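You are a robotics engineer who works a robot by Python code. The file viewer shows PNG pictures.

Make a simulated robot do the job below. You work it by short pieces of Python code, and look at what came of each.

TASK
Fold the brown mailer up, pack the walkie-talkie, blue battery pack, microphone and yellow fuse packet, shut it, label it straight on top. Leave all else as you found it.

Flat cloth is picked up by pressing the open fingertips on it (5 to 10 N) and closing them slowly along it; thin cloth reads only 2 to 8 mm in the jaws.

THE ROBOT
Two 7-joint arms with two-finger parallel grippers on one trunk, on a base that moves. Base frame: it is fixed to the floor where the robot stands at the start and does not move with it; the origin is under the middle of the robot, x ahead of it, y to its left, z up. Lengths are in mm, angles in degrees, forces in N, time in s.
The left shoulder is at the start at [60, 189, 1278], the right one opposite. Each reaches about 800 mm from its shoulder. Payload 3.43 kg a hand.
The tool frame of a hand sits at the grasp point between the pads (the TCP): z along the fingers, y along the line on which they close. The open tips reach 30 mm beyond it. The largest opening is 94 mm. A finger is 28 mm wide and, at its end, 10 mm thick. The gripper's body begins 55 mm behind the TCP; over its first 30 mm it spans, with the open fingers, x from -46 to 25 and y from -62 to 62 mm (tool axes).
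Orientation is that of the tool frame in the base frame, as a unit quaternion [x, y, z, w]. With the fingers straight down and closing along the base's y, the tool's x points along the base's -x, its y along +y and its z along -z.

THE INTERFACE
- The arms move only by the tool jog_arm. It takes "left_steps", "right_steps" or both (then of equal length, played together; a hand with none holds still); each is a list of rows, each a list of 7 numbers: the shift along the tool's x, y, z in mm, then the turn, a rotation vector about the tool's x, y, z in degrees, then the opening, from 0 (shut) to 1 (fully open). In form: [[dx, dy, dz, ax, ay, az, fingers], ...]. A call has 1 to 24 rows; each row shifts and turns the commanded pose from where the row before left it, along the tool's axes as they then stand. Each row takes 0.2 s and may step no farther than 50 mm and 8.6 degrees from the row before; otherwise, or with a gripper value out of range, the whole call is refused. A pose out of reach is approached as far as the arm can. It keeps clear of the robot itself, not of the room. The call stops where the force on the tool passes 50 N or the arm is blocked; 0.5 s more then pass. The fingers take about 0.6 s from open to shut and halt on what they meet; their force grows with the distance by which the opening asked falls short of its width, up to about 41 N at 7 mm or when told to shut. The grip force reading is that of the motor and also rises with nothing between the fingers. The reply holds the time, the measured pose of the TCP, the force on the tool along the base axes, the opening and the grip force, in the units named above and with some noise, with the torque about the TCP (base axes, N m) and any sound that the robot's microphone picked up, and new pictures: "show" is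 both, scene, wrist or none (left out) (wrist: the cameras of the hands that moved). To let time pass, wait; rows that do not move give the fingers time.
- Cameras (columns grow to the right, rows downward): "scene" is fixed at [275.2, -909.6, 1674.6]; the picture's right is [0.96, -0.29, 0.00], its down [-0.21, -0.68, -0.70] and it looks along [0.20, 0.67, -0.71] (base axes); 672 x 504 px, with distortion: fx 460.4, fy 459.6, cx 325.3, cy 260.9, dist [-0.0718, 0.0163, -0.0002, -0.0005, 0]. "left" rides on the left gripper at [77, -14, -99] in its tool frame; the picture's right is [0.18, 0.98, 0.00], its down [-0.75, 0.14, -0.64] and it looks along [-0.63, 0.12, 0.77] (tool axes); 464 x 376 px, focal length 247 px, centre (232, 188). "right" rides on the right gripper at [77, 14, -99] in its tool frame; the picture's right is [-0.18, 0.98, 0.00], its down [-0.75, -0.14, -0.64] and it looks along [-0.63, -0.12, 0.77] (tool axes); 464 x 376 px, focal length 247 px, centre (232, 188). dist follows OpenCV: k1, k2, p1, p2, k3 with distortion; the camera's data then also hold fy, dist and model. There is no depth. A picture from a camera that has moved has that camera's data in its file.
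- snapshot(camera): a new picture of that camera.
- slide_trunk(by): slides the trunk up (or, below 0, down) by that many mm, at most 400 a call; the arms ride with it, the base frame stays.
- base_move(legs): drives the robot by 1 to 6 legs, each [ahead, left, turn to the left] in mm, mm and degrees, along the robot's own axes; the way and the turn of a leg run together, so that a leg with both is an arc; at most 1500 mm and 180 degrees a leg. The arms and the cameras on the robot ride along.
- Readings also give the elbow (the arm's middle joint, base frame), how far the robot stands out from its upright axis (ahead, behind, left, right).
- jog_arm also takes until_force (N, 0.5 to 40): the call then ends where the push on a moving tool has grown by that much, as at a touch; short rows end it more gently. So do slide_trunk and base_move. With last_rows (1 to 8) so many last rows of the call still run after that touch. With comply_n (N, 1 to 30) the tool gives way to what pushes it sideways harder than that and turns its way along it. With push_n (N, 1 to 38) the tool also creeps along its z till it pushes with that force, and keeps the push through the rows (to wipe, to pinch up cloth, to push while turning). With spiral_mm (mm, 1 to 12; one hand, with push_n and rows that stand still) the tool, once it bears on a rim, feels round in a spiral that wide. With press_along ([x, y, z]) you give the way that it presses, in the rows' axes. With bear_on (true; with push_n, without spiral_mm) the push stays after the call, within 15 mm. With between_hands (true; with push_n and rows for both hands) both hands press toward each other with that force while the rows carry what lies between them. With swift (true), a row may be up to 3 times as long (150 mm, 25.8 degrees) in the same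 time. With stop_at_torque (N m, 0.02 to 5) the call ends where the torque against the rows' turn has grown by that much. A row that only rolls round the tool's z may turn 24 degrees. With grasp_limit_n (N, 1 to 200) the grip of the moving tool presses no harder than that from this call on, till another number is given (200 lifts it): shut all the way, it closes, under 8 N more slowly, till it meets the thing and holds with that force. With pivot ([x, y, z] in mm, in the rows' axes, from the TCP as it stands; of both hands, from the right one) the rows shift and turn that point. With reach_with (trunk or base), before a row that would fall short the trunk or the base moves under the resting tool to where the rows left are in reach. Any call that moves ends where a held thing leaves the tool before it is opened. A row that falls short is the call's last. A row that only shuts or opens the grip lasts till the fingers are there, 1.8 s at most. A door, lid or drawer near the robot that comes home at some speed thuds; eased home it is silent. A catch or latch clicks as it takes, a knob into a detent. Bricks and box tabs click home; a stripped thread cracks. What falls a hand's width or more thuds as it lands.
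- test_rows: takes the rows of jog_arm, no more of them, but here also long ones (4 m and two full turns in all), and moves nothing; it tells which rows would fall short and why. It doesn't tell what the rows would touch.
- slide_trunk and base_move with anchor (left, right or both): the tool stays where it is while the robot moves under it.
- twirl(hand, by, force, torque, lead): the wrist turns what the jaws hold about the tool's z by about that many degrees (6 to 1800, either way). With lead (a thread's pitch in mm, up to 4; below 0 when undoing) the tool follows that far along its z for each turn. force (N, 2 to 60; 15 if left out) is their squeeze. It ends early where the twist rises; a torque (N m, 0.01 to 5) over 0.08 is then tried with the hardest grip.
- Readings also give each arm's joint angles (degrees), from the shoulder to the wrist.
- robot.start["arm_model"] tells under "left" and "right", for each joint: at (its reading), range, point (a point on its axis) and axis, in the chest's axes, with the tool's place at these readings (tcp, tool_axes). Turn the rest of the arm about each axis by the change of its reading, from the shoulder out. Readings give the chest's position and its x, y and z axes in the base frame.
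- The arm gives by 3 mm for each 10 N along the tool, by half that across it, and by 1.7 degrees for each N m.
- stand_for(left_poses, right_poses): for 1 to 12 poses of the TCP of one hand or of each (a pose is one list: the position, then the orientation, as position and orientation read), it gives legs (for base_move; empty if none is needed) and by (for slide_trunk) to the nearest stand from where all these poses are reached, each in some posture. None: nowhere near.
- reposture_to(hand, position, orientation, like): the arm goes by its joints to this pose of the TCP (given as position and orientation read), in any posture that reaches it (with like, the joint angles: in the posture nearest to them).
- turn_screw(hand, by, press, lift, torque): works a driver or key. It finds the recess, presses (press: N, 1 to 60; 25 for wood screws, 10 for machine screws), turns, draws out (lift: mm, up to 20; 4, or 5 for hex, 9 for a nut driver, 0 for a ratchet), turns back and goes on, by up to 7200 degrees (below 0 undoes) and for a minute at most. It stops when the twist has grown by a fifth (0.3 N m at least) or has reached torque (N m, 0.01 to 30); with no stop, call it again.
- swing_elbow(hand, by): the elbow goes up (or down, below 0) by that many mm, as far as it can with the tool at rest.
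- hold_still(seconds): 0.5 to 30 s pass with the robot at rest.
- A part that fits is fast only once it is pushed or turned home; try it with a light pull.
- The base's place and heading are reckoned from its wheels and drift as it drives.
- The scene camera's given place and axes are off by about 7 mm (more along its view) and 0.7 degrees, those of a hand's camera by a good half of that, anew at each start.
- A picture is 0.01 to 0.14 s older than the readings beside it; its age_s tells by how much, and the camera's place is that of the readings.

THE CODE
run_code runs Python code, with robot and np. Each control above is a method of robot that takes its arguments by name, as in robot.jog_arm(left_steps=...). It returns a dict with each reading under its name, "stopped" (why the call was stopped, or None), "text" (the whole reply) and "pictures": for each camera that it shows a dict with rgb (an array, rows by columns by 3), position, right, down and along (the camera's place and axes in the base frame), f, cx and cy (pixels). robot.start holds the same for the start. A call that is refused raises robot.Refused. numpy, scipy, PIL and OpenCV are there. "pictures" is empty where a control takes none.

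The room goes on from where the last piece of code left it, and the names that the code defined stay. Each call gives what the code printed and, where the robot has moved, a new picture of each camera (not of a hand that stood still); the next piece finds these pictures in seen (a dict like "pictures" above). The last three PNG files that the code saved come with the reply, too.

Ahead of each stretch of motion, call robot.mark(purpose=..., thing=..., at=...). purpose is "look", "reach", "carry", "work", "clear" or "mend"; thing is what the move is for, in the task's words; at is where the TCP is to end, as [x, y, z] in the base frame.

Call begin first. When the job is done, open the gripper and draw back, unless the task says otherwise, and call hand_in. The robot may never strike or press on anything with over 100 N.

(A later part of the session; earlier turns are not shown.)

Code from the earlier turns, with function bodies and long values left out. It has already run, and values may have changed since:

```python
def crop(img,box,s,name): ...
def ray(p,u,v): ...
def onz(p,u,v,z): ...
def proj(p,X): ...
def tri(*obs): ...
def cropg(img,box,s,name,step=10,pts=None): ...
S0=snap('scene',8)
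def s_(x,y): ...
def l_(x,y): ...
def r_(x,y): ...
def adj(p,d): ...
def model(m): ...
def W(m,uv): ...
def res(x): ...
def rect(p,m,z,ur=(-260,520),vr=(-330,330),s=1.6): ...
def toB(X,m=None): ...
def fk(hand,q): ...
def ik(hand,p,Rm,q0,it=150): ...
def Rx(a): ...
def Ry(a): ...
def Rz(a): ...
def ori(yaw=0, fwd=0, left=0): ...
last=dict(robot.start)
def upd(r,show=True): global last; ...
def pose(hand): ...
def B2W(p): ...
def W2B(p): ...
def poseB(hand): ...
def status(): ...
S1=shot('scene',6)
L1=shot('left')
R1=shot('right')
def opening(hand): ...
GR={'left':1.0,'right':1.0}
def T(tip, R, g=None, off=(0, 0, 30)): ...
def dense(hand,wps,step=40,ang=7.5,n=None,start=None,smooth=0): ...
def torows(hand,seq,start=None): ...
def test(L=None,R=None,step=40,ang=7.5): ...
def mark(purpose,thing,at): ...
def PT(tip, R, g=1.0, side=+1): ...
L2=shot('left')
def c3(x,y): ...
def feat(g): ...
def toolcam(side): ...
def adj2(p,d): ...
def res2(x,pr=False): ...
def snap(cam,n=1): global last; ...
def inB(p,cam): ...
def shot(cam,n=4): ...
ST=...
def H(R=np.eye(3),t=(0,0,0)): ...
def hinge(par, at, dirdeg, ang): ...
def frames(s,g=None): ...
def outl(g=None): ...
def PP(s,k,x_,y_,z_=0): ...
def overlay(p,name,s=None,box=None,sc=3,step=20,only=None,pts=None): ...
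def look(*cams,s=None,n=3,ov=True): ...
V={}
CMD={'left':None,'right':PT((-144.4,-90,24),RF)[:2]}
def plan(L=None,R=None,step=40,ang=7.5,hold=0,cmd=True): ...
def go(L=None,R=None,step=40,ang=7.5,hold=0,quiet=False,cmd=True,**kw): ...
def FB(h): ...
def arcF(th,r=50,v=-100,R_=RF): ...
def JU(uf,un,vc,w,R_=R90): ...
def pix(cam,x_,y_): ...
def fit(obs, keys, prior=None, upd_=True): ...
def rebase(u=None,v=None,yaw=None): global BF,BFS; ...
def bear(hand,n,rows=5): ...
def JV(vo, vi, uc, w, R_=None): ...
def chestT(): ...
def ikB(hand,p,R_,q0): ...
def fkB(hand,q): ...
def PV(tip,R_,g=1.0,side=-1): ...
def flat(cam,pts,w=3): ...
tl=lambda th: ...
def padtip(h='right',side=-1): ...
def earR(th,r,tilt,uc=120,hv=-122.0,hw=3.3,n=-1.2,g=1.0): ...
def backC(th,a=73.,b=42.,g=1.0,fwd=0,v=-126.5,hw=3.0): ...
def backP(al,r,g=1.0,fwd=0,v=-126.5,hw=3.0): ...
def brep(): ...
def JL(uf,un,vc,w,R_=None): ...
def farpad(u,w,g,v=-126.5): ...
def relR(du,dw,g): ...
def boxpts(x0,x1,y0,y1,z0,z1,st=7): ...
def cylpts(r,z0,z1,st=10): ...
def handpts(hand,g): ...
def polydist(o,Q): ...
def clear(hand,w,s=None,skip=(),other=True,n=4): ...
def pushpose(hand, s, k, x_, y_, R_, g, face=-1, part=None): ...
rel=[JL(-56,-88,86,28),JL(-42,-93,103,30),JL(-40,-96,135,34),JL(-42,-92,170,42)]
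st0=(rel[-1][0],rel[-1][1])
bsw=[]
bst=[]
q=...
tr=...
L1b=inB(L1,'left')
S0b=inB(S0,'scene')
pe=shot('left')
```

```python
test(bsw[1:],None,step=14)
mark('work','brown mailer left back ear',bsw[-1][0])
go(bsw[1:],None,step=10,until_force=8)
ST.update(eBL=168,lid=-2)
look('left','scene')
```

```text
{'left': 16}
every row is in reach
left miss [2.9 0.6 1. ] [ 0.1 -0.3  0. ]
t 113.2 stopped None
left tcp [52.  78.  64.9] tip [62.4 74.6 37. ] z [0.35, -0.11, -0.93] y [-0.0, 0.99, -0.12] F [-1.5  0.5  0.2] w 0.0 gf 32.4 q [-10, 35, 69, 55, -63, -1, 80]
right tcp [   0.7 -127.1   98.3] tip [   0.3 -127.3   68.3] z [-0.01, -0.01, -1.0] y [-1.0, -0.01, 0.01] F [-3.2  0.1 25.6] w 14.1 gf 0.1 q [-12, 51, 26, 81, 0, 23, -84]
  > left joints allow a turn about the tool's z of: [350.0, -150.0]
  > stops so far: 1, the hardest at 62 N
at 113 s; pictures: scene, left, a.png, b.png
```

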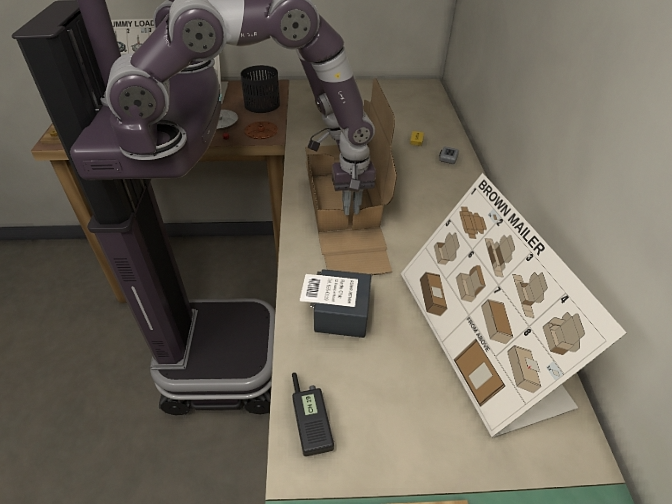

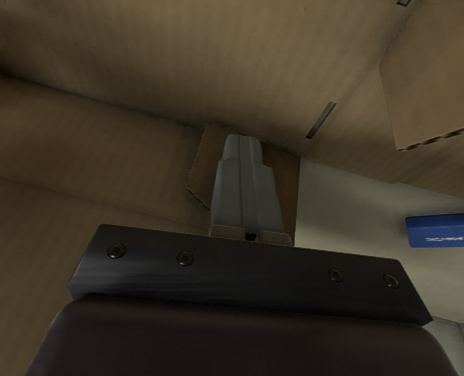

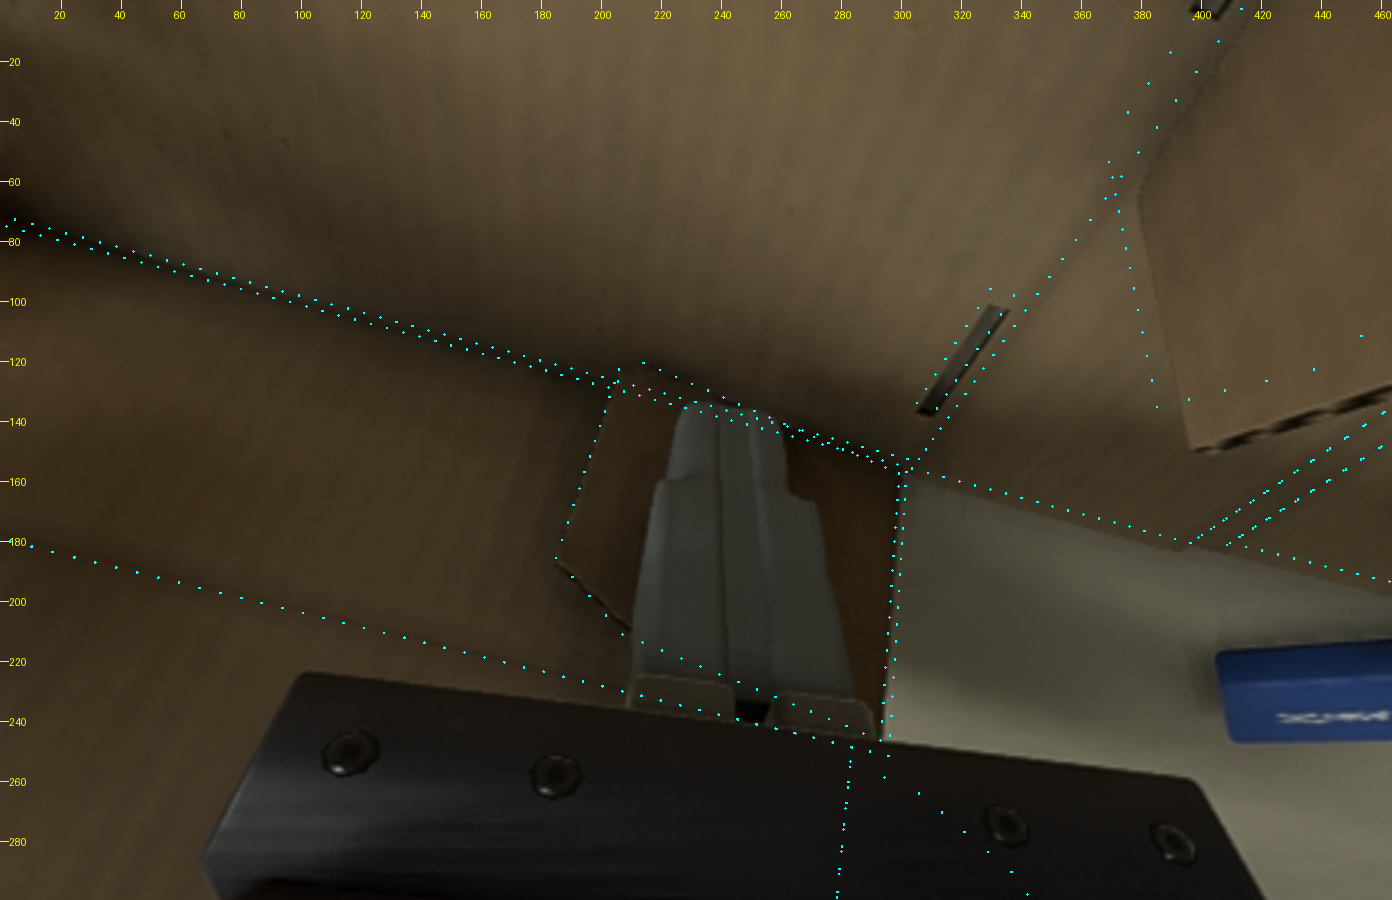

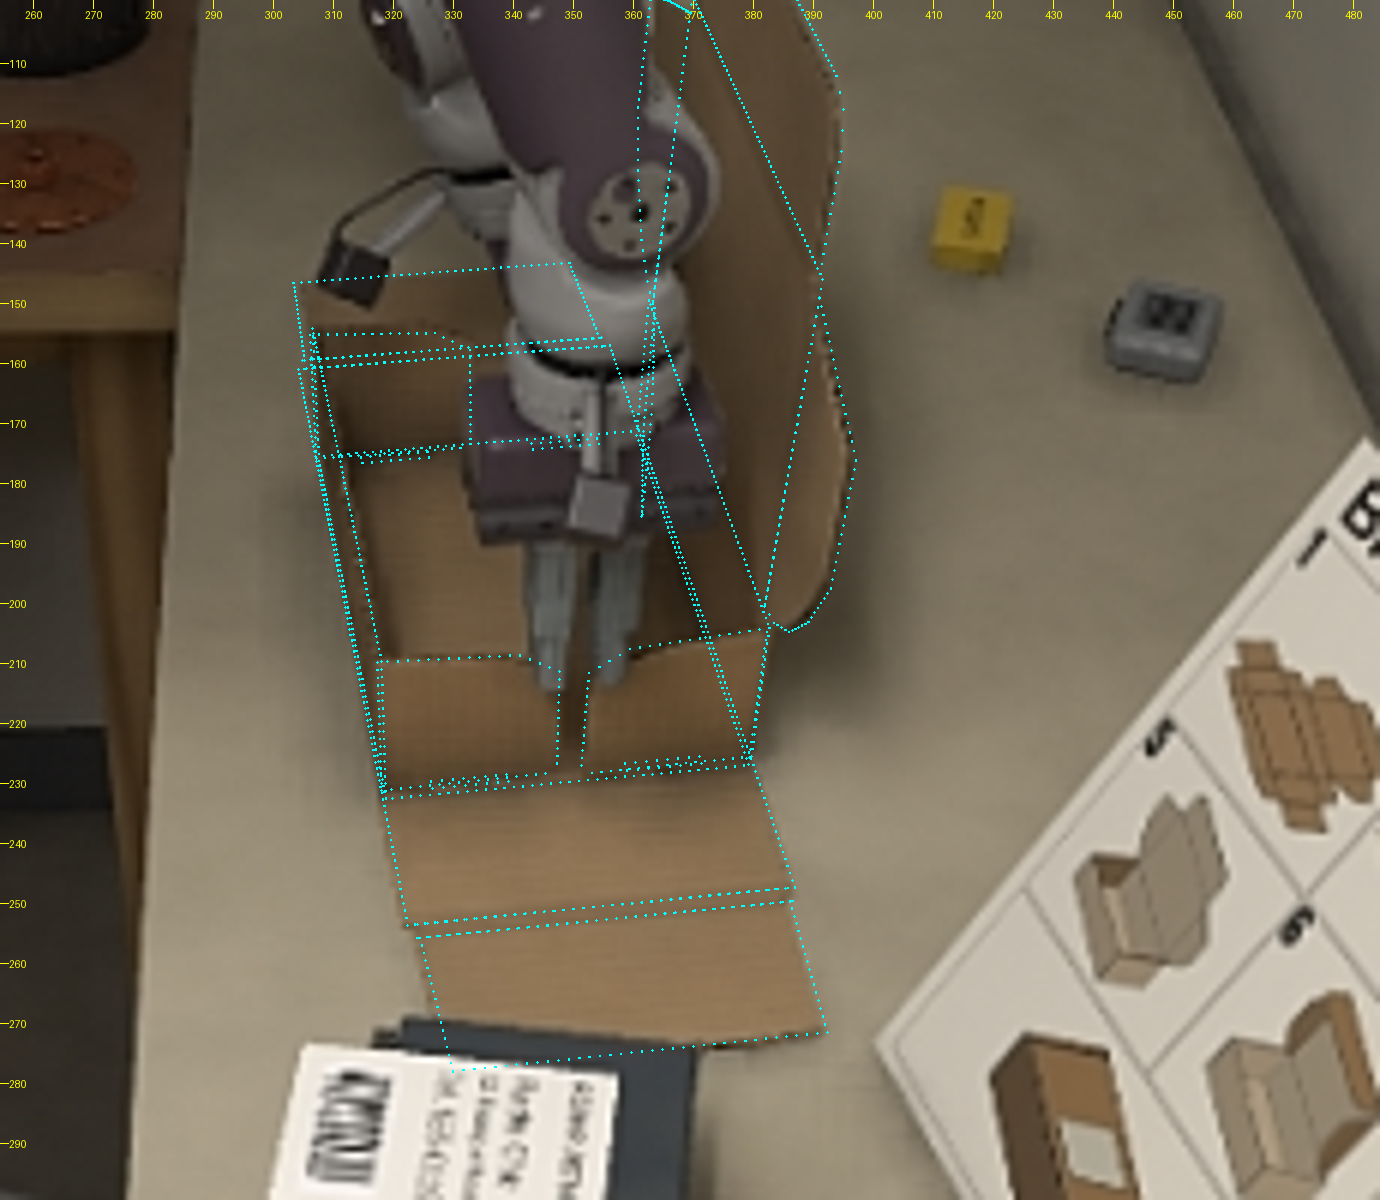

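```python
p,R_=CMD['left']
go([(p+[7,0,0],R_,0)],None,step=2,hold=4,until_force=2.5)
mark('clear','brown mailer left back ear',(20,170,75))
back=[bsw[-3],bsw[-4],bsw[-5],bsw[-6],bsw[-7],T((26,172,42),ori(0,4,-6),0)]
go(back,None,step=18,cmd=False)
ST.update(eBL=90,eFL=89.5,u=2.5)
look('left','scene')
```

```text
left miss [-3.5  2.  -0. ] [ 0.1 -0.3  0. ]
t 114.6 stopped stopped in row 4 (left hand): the force on the tool changed by as much as was asked; the commanded pose now lies on the row's line, as far along as the tool got
left tcp [52.5 79.4 63.9] tip [63. 76. 36.] z [0.35, -0.11, -0.93] y [-0.0, 0.99, -0.12] F [-0.9 -0.5  0.3] w 0.0 gf 32.0 q [-10, 36, 68, 55, -62, -1, 80]
right tcp [   0.8 -127.2   98.3] tip [   0.5 -127.4   68.3] z [-0.01, -0.01, -1.0] y [-1.0, -0.01, 0.01] F [-2.1 -1.4 25. ] w 14.1 gf 0.1 q [-12, 51, 26, 81, 0, 23, -84]
  > left joints allow a turn about the tool's z of: [350.0, -150.0]
  > stops so far: 1, the hardest at 62 N
  > stopped in row 4 (left hand): the force on the tool changed by as much as was asked; the commanded pose now lies on the row's line, as far along as the tool got
left miss [-0.4 -0.6 -0.2] [ 0.1  0.3 -0. ]
t 116.7 stopped None
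left tcp [ 23.5 174.6  71.6] tip [ 25.4 171.5  41.8] z [0.06, -0.1, -0.99] y [-0.0, 0.99, -0.1] F [ 0.4 -0.1 -0.3] w 0.0 gf 31.9 q [5, 72, -12, 111, -130, -8, 132]
right tcp [   0.8 -127.1   98.2] tip [   0.4 -127.3   68.2] z [-0.02, -0.01, -1.0] y [-1.0, -0.01, 0.02] F [-2.2 -0.7 25.2] w 14.1 gf 0.0 q [-12, 51, 26, 81, 0, 23, -84]
  > left joints allow a turn about the tool's z of: [310.0, -40.0]
  > stops so far: 1, the hardest at 62 N
at 117 s; pictures: scene, left, a.png, b.png
```

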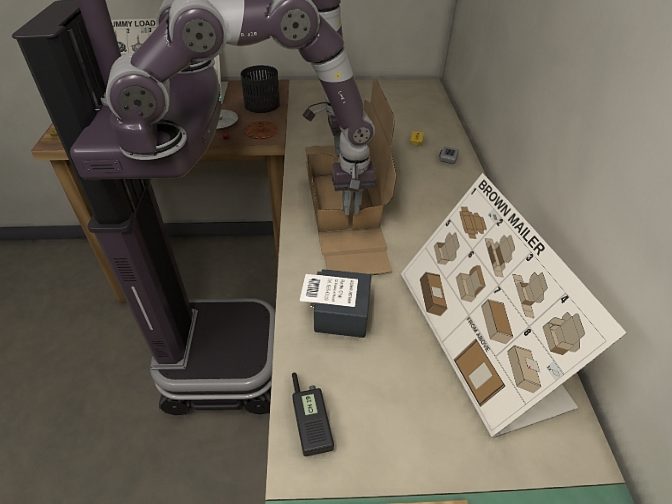

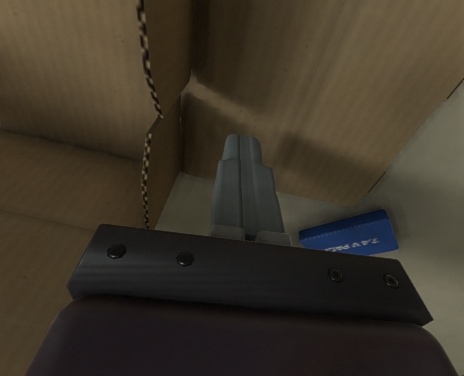

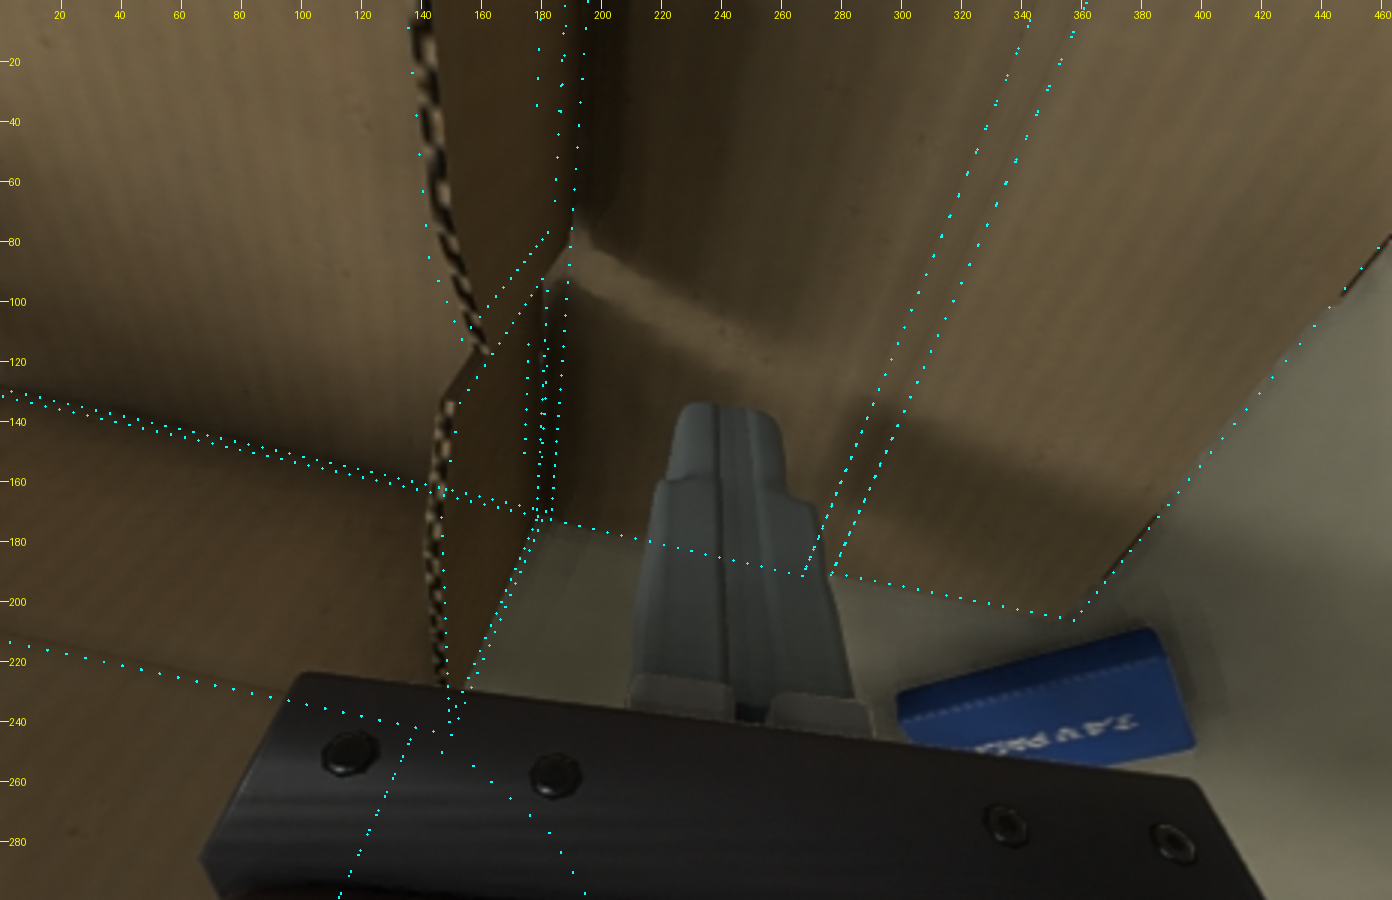

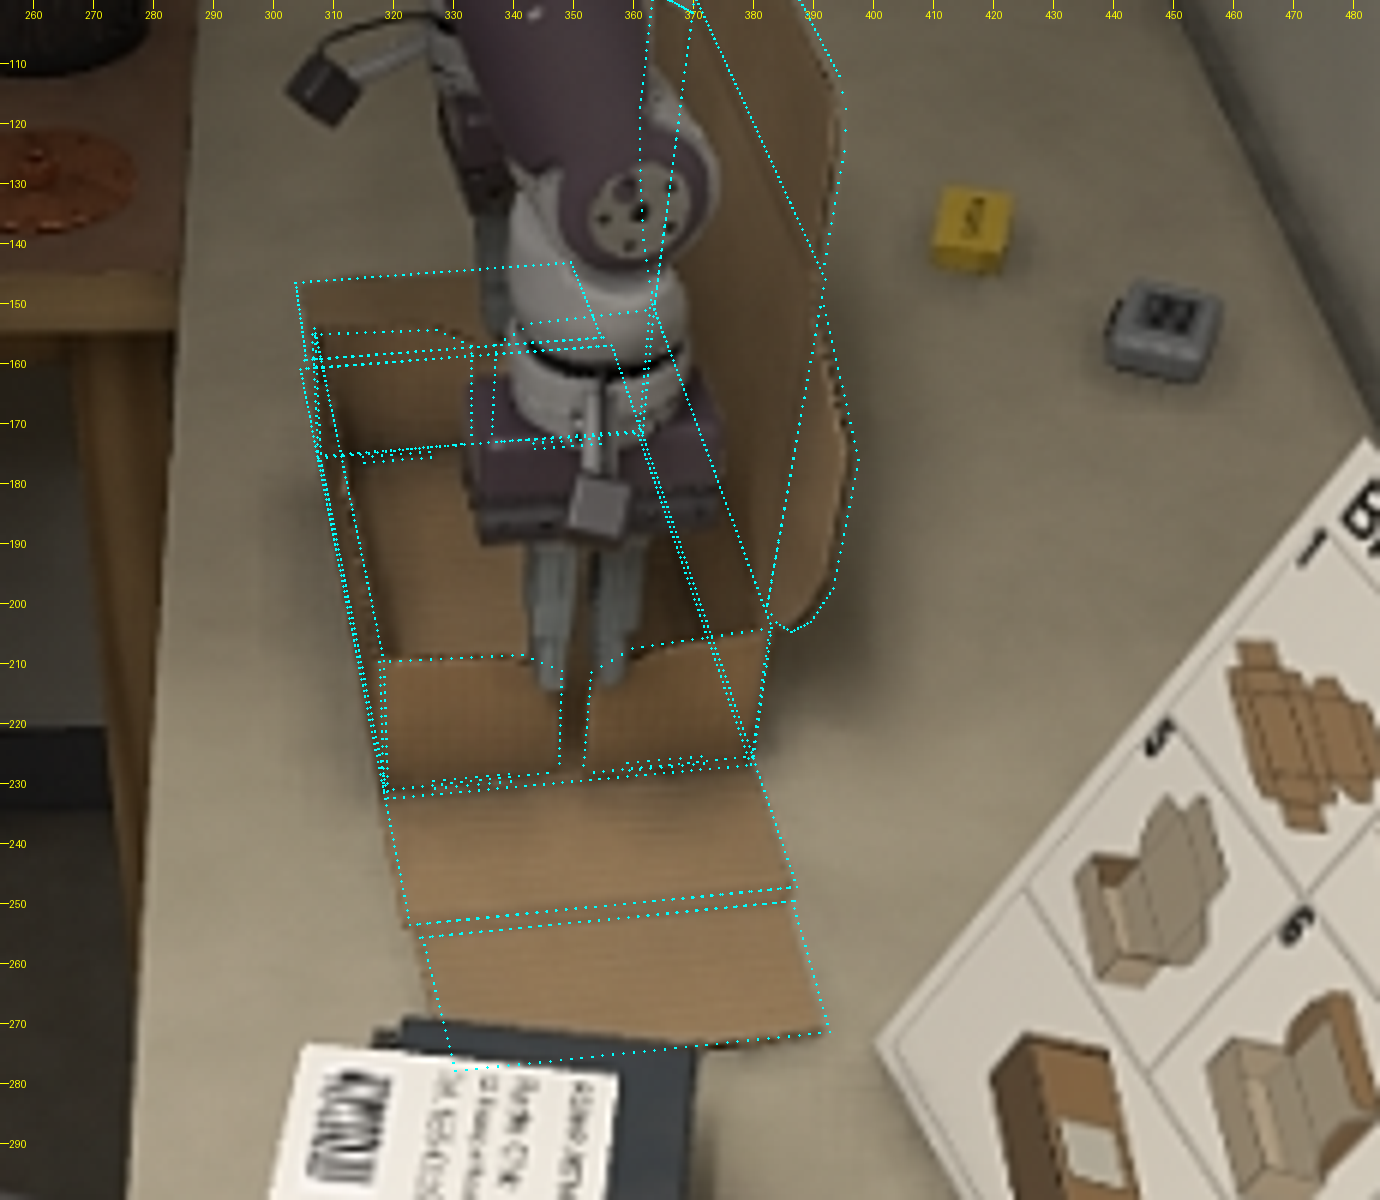

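```python
ST.update(eBL=92,eFL=88)
bear('right',34,3)
RS=ori(0,0,-3)
def PL(tip,R_,g=1.0): return PT(tip,R_,g,+1)   # outer (left) pad's tip edge
wp=[T((26,205,50),ori(0,16,-4),.4),T((20,235,45),ori(0,20,1.5),.9),T((8,246,32),ori(0,8,.5),1),T((3,250,22),ori(0,0,0),1),PL((2.5,297,10),RS)]
test(wp,None,step=25,ang=6)
mark('reach','brown mailer left side wall',PL((2.5,297,1),RS)[0])
go(wp,None,step=25,ang=6)
look('left')
flat('left',[(700,450)])
```

```text
t 117.5 stopped None
left tcp [ 23.  174.7  71.9] tip [ 25.  171.5  42.1] z [0.07, -0.1, -0.99] y [-0.0, 0.99, -0.1] F [-0.1  0.2 -0.3] w 0.0 gf 32.1 q [5, 72, -12, 111, -130, -8, 132]
right tcp [   1.6 -127.2   95.8] tip [   1.3 -127.4   65.8] z [-0.01, -0.01, -1.0] y [-1.0, -0.01, 0.01] F [-3.3 -0.6 32.3] w 13.2 gf 0.0 q [-12, 52, 26, 80, 0, 23, -84]
  > right joints allow a turn about the tool's z of: [250.0, -80.0]
  > stops so far: 1, the hardest at 62 N
{'left': 8}
every row is in reach
left miss [1.8 1.1 3.3] [-0.1 -0.  -0. ]
t 122.4 stopped None
left tcp [  4.3 252.7  45.7] tip [  4.3 251.1  15.7] z [0.0, -0.05, -1.0] y [0.0, 1.0, -0.05] F [ 0.6 -0.5 -0.8] w 93.7 gf 0.1 q [15, 52, 36, 78, 12, 14, -20]
right tcp [   1.6 -127.    95.3] tip [   1.3 -127.1   65.3] z [-0.01, -0.01, -1.0] y [-1.0, -0.01, 0.01] F [-3.7 -1.5 35.3] w 12.7 gf 0.0 q [-12, 52, 26, 80, 0, 23, -84]
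  > left joints allow a turn about the tool's z of: [150.0, -200.0]
  > stops so far: 1, the hardest at 62 N
(700, 450) [  7. 246.   3.]
at 122 s; pictures: scene, left, a.png
```

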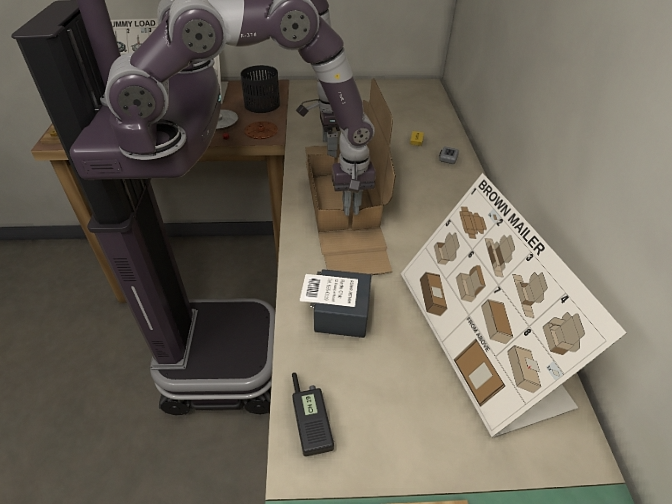

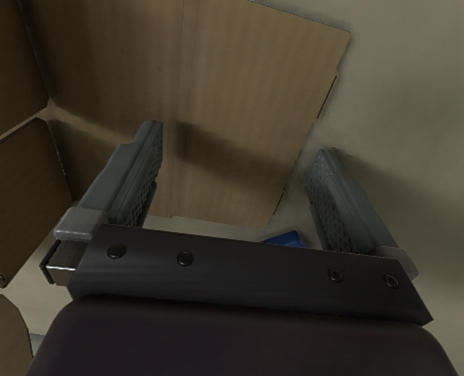

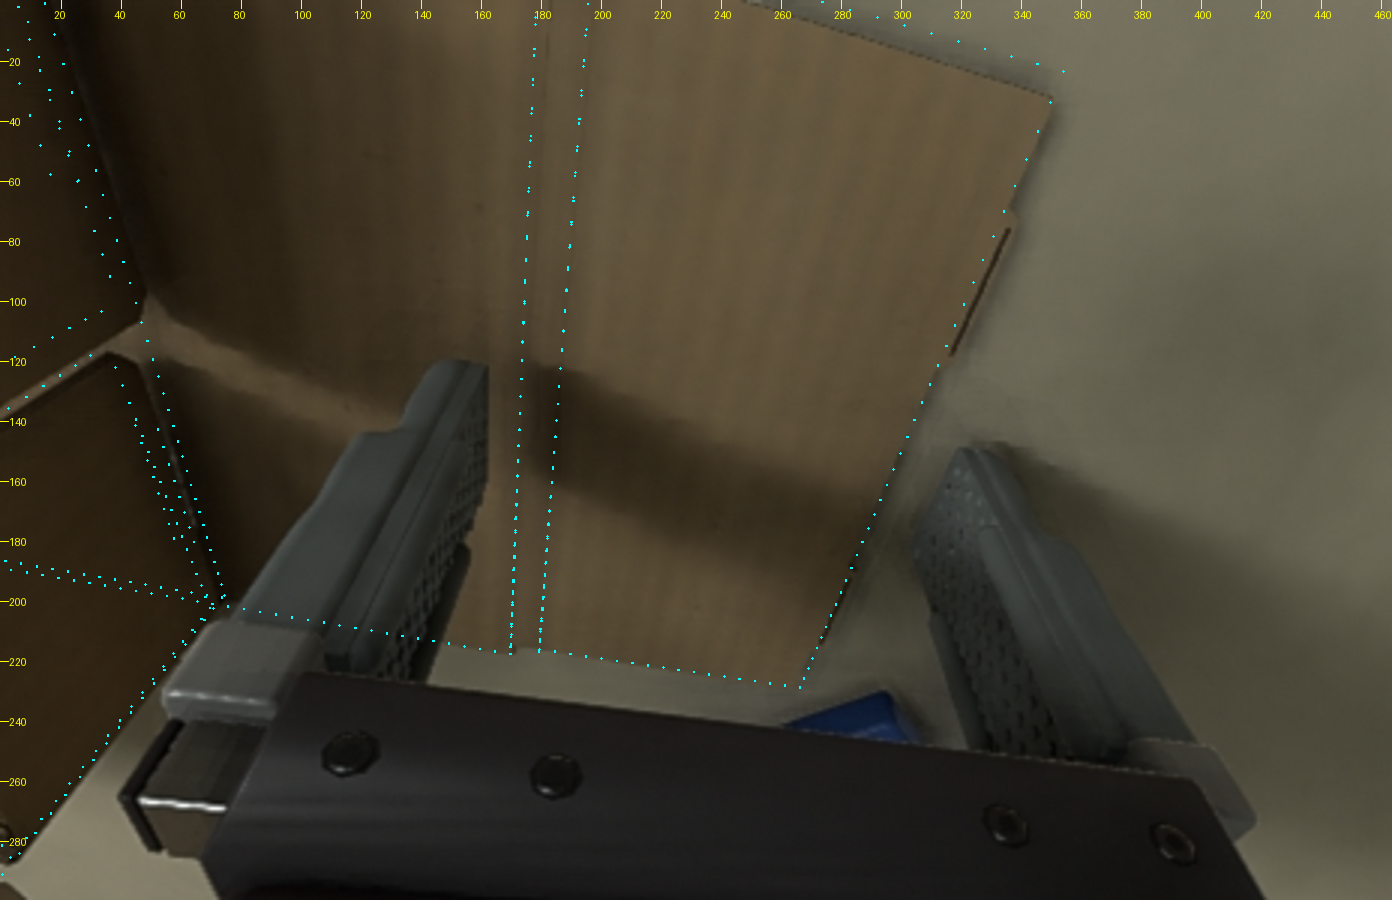

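```python
flat('left',[(1052,98),(800,688),(920,410),(865,540),(950,355),(1010,228),(852,565)])
ST.update(f=91.5,b=91.5,lid=-2,u=2.5)
look('right','scene')
overlay(V['left'],'c.png',None,(0,150,200,376),5)
```

```text
(1052, 98) [-69.4 288.9   3. ]
(800, 688) [ 78.1 289.    3. ]
(920, 410) [-12.6 289.2   3. ]
(865, 540) [ 22.8 289.4   3. ]
(950, 355) [-25.2 290.4   3. ]
(1010, 228) [-49.7 291.2   3. ]
(852, 565) [ 30.9 288.9   3. ]
at 122 s; pictures: a.png, b.png, c.png
```

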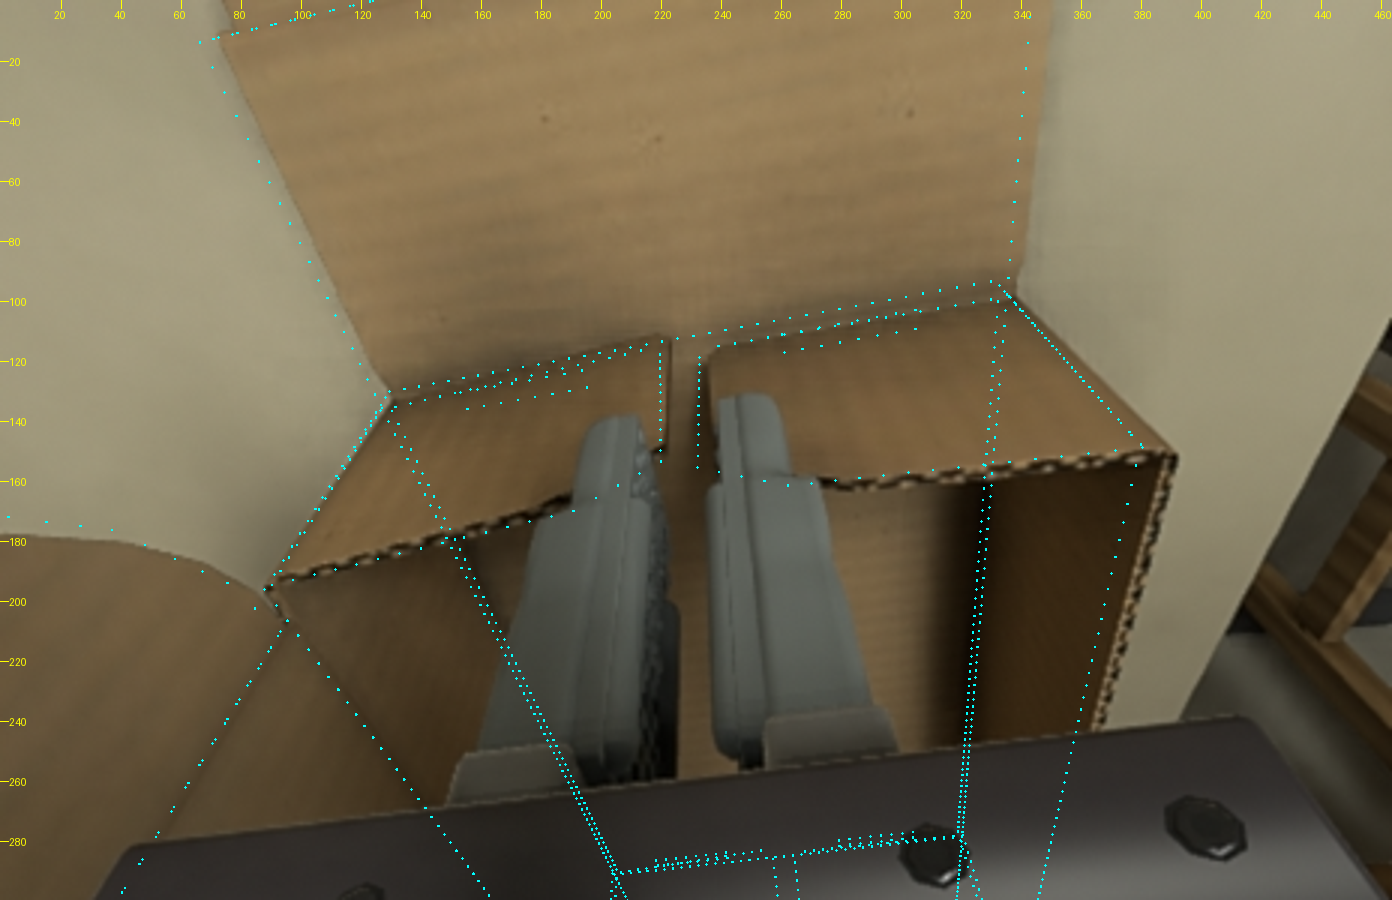

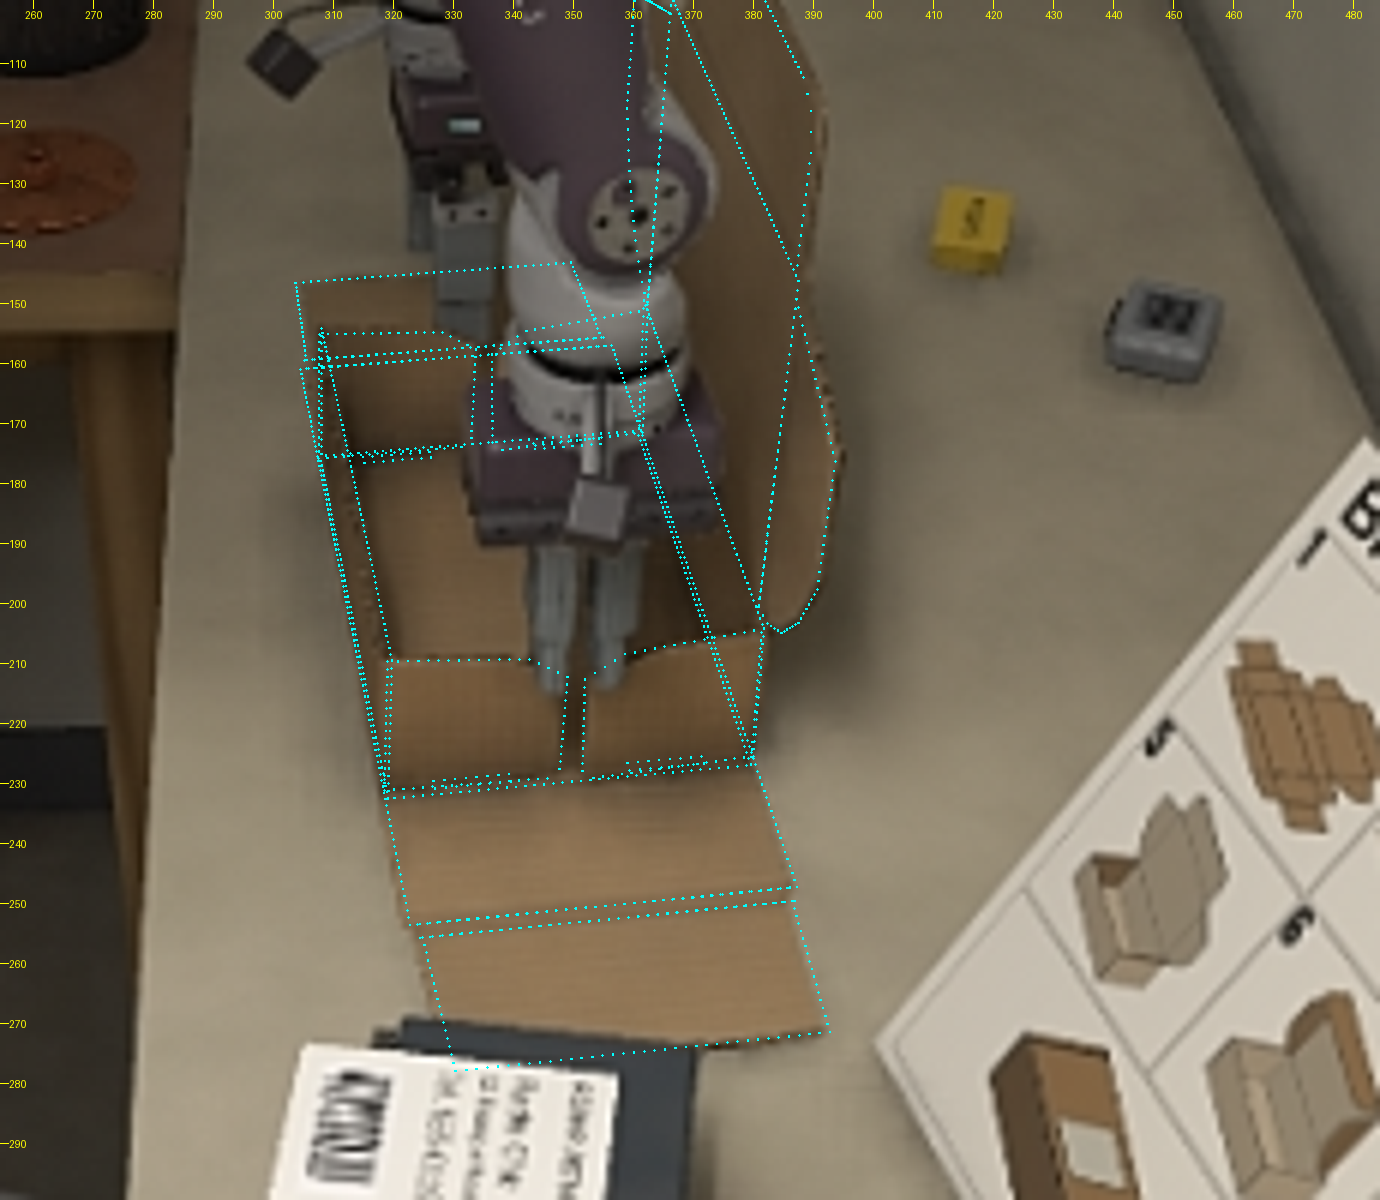

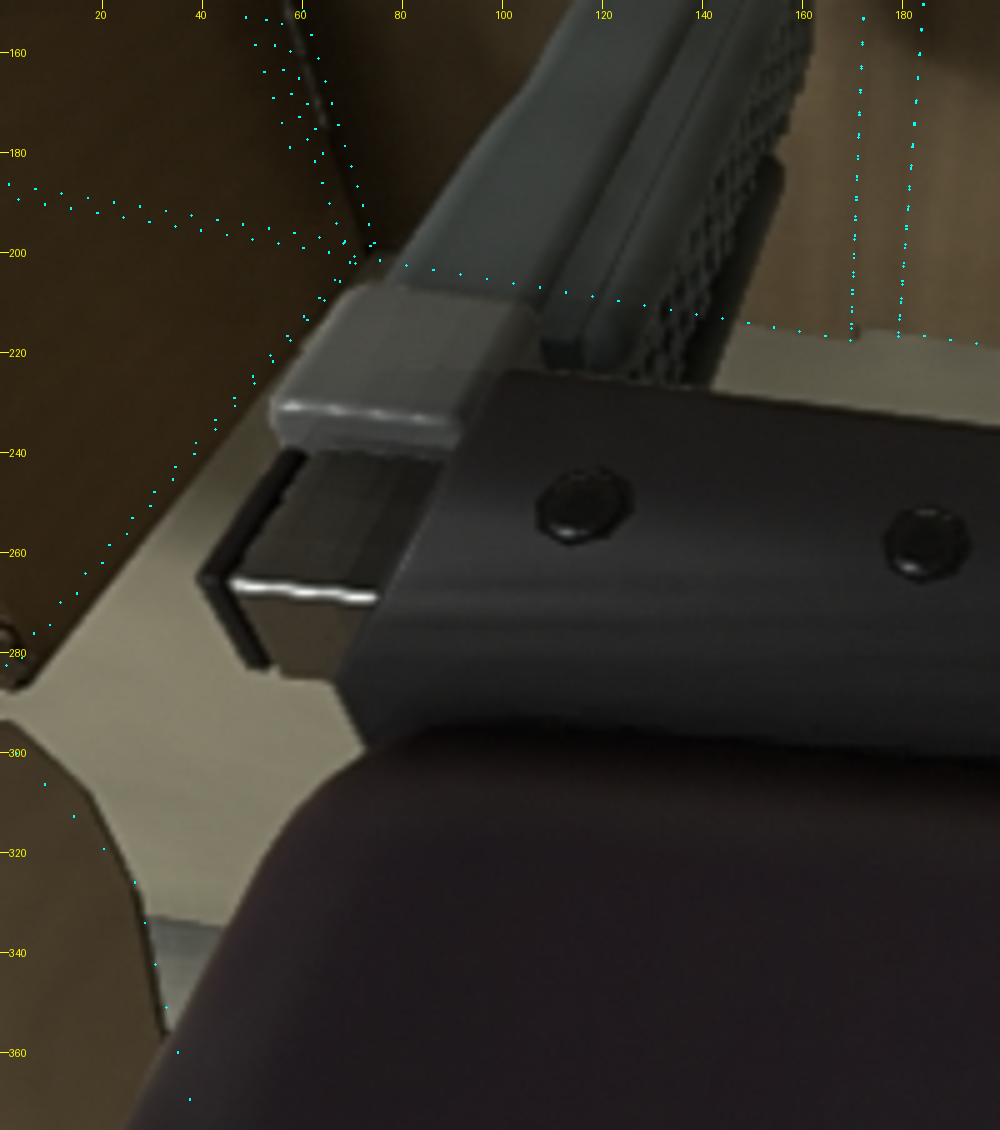

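```python
ST.update(f=90,b=90,lid=-1.5,u=2.5,yaw=-.5)
go([PL((4,296,-6),RS)],None,step=4,until_force=2.5,cmd=False,quiet=True); p0=padtip('left',1); print(p0)
z0=p0[2]
mark('work','brown mailer left side wall',PL((4,128,140),RS)[0])
go([PL((4,288,z0-.2),RS)],None,step=4,cmd=False,quiet=True); print(padtip('left',1),FB('left'))
pa=(RS.T@np.array([0,-1.,0])).tolist()
r=upd(robot.jog_arm(left_steps=[[0,0,0,0,0,0,1]]*4,push_n=6,press_along=pa),False); CMD['left']=None; print(padtip('left',1),FB('left'),r['stopped'])
print([l for l in r['text'].split('\n') if not l.startswith(('left_','right_'))])
```

```text
t 123.8 stopped stopped in row 4 (left hand): the force on the tool changed by as much as was asked; the commanded pose now lies on the row's line, as far along as the tool got
left tcp [  3.7 252.6  33.6] tip [  3.7 251.1   3.6] z [0.0, -0.05, -1.0] y [-0.0, 1.0, -0.05] F [-1.5 -0.6  1. ] w 93.7 gf 0.0 q [15, 54, 36, 77, 12, 13, -20]
right tcp [   1.6 -127.    95.3] tip [   1.3 -127.1   65.3] z [-0.01, -0.01, -1.0] y [-1.0, -0.01, 0.01] F [-3.  -1.9 34.7] w 12.7 gf 0.1 q [-12, 52, 26, 80, 0, 23, -84]
  > left joints allow a turn about the tool's z of: [150.0, -200.0]
  > stops so far: 1, the hardest at 62 N
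  > stopped in row 4 (left hand): the force on the tool changed by as much as was asked; the commanded pose now lies on the row's line, as far along as the tool got
[  3.6 297.9   1.3]
[  3.4 289.3   1.8] [-1.  10.6  2.3]
[  3.5 289.3   1.7] [-0.6  7.3  3.2] None
['t: 125.6', "left joints allow a turn about the tool's z of: [150.0, -200.0]", 'trunk travel left (down, up): [-870.0, 120.0]', 'robot x, y, heading: [185.3, 153.9, -15.7]', 'stands out: [520.0, 264.0, 337.0, 265.0]', 'chest position: [183.2, 159.1, 1297.8]', 'chest axes: [[0.9618, -0.2737, 0.0016], [0.2737, 0.9618, -0.0021], [-0.001, 0.0024, 1.0]]', 'stops so far: 1, the hardest at 62 N']
at 126 s; pictures: scene, left
```

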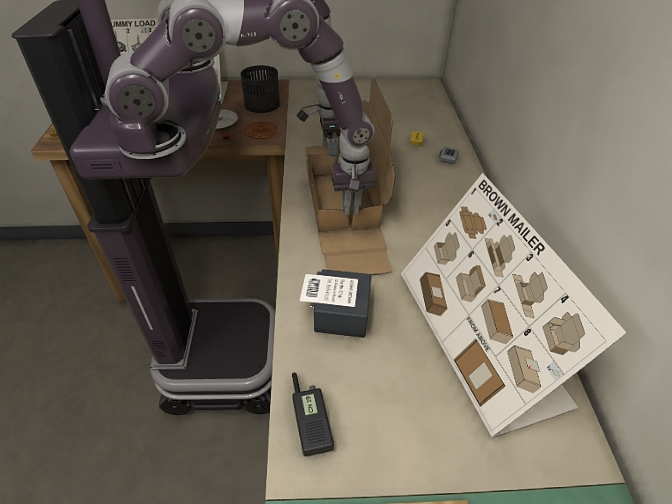

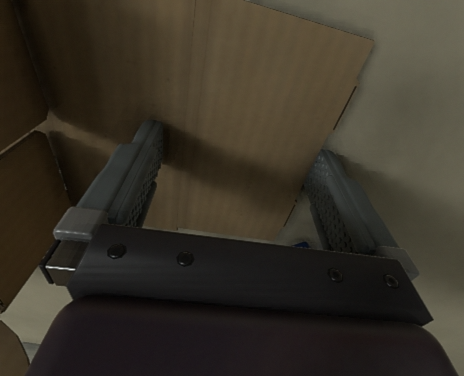

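```python
def arcrows(hand,th0,th1,n,R,sg):
    p,R_=poseB(hand); ths=np.radians(np.linspace(th0,th1,n+1))
    P=np.c_[np.zeros(n+1),sg*R*np.cos(ths),R*np.sin(ths)]
    return [[float(v) for v in R_.T@d]+[0,0,0,GR[hand]] for d in np.diff(P,axis=0)]
r=upd(robot.jog_arm(left_steps=arcrows('left',0,13,10,161,1)+[[0,0,0,0,0,0,1]]*2,push_n=6.5,press_along=pa),False); print(padtip('left',1),FB('left'),FB('right'),r['stopped'])
ST.update(sL=12)
look('left')
```

```text
[  4.3 283.9  36.7] [-0.5 -0.5 -0.3] [-3.   0.  35.1] None
at 129 s; pictures: scene, left, a.png
```

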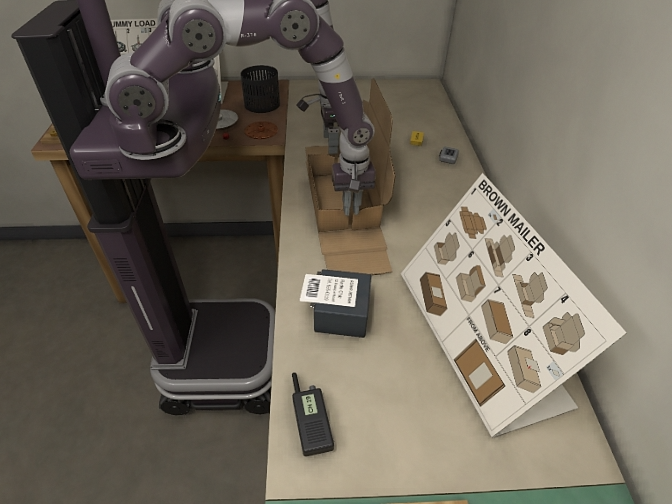

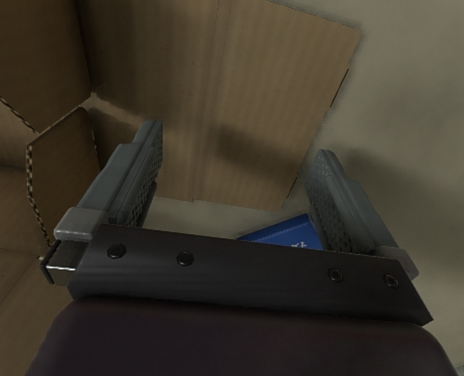

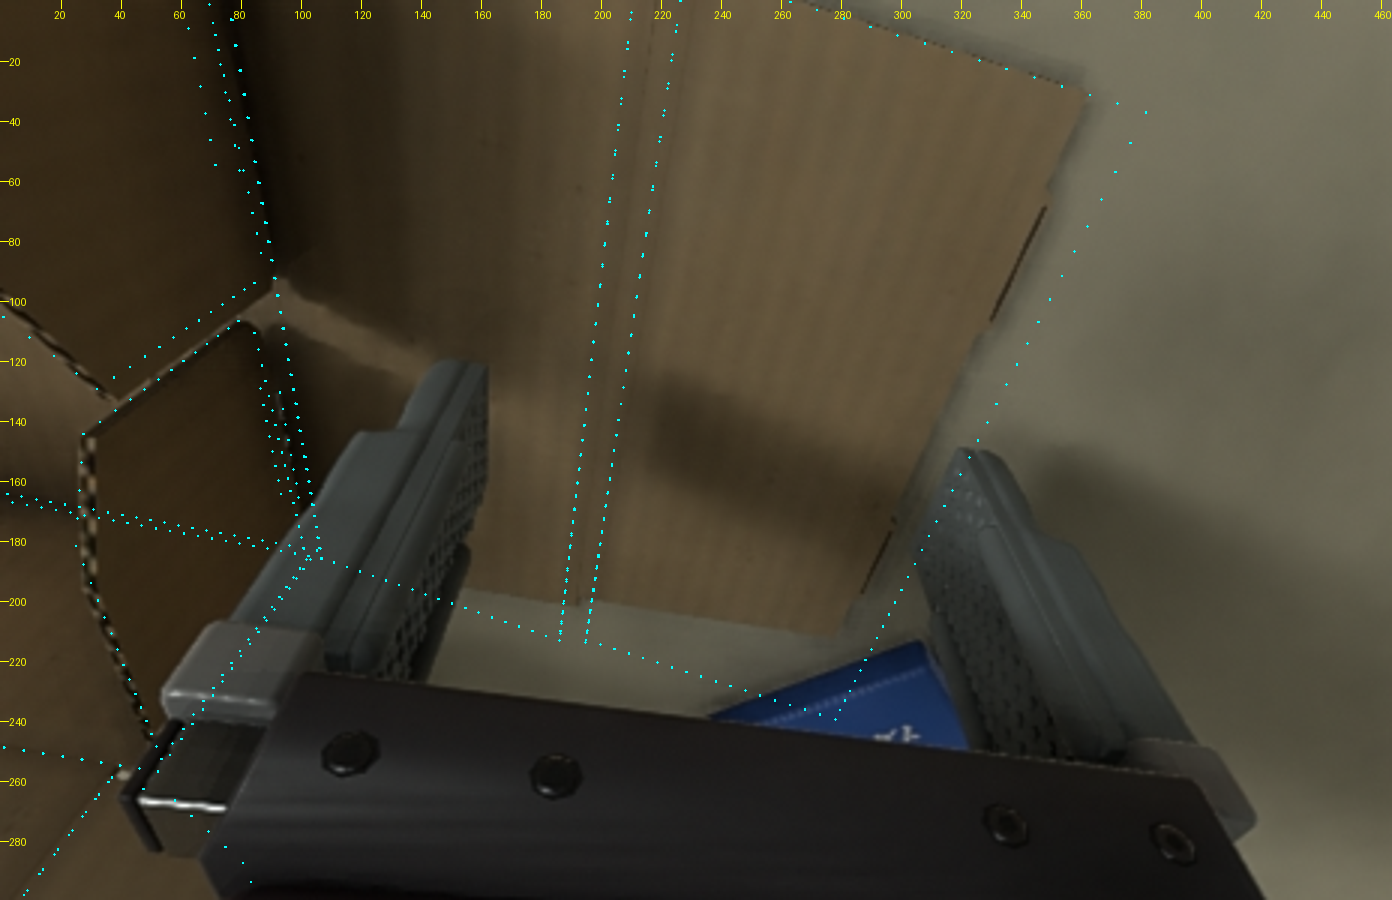

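```python
V['left']=shot('left',8)
flat('left',[(1090,92),(838,638),(1045,207),(990,320),(890,532),(862,595),(580,606),(583,598)])
cropg(V['left']['rgb'],(230,0,400,130),8,'a.png');cropg(V['left']['rgb'],(170,140,340,250),8,'b.png')
ST.update(sL=0);overlay(V['left'],'c.png',None,(160,0,400,240),5)
```

```text
(1090, 92) [-69.7 289.8   3. ]
(838, 638) [ 80.8 288.6   3. ]
(1045, 207) [-49.4 291.2   3. ]
(990, 320) [-25.  290.5   3. ]
(890, 532) [ 37.2 289.7   3. ]
(862, 595) [ 61.6 289.9   3. ]
(580, 606) [ 86.6 206.5   3. ]
(583, 598) [ 82.9 207.2   3. ]
at 129 s; pictures: a.png, b.png, c.png
```

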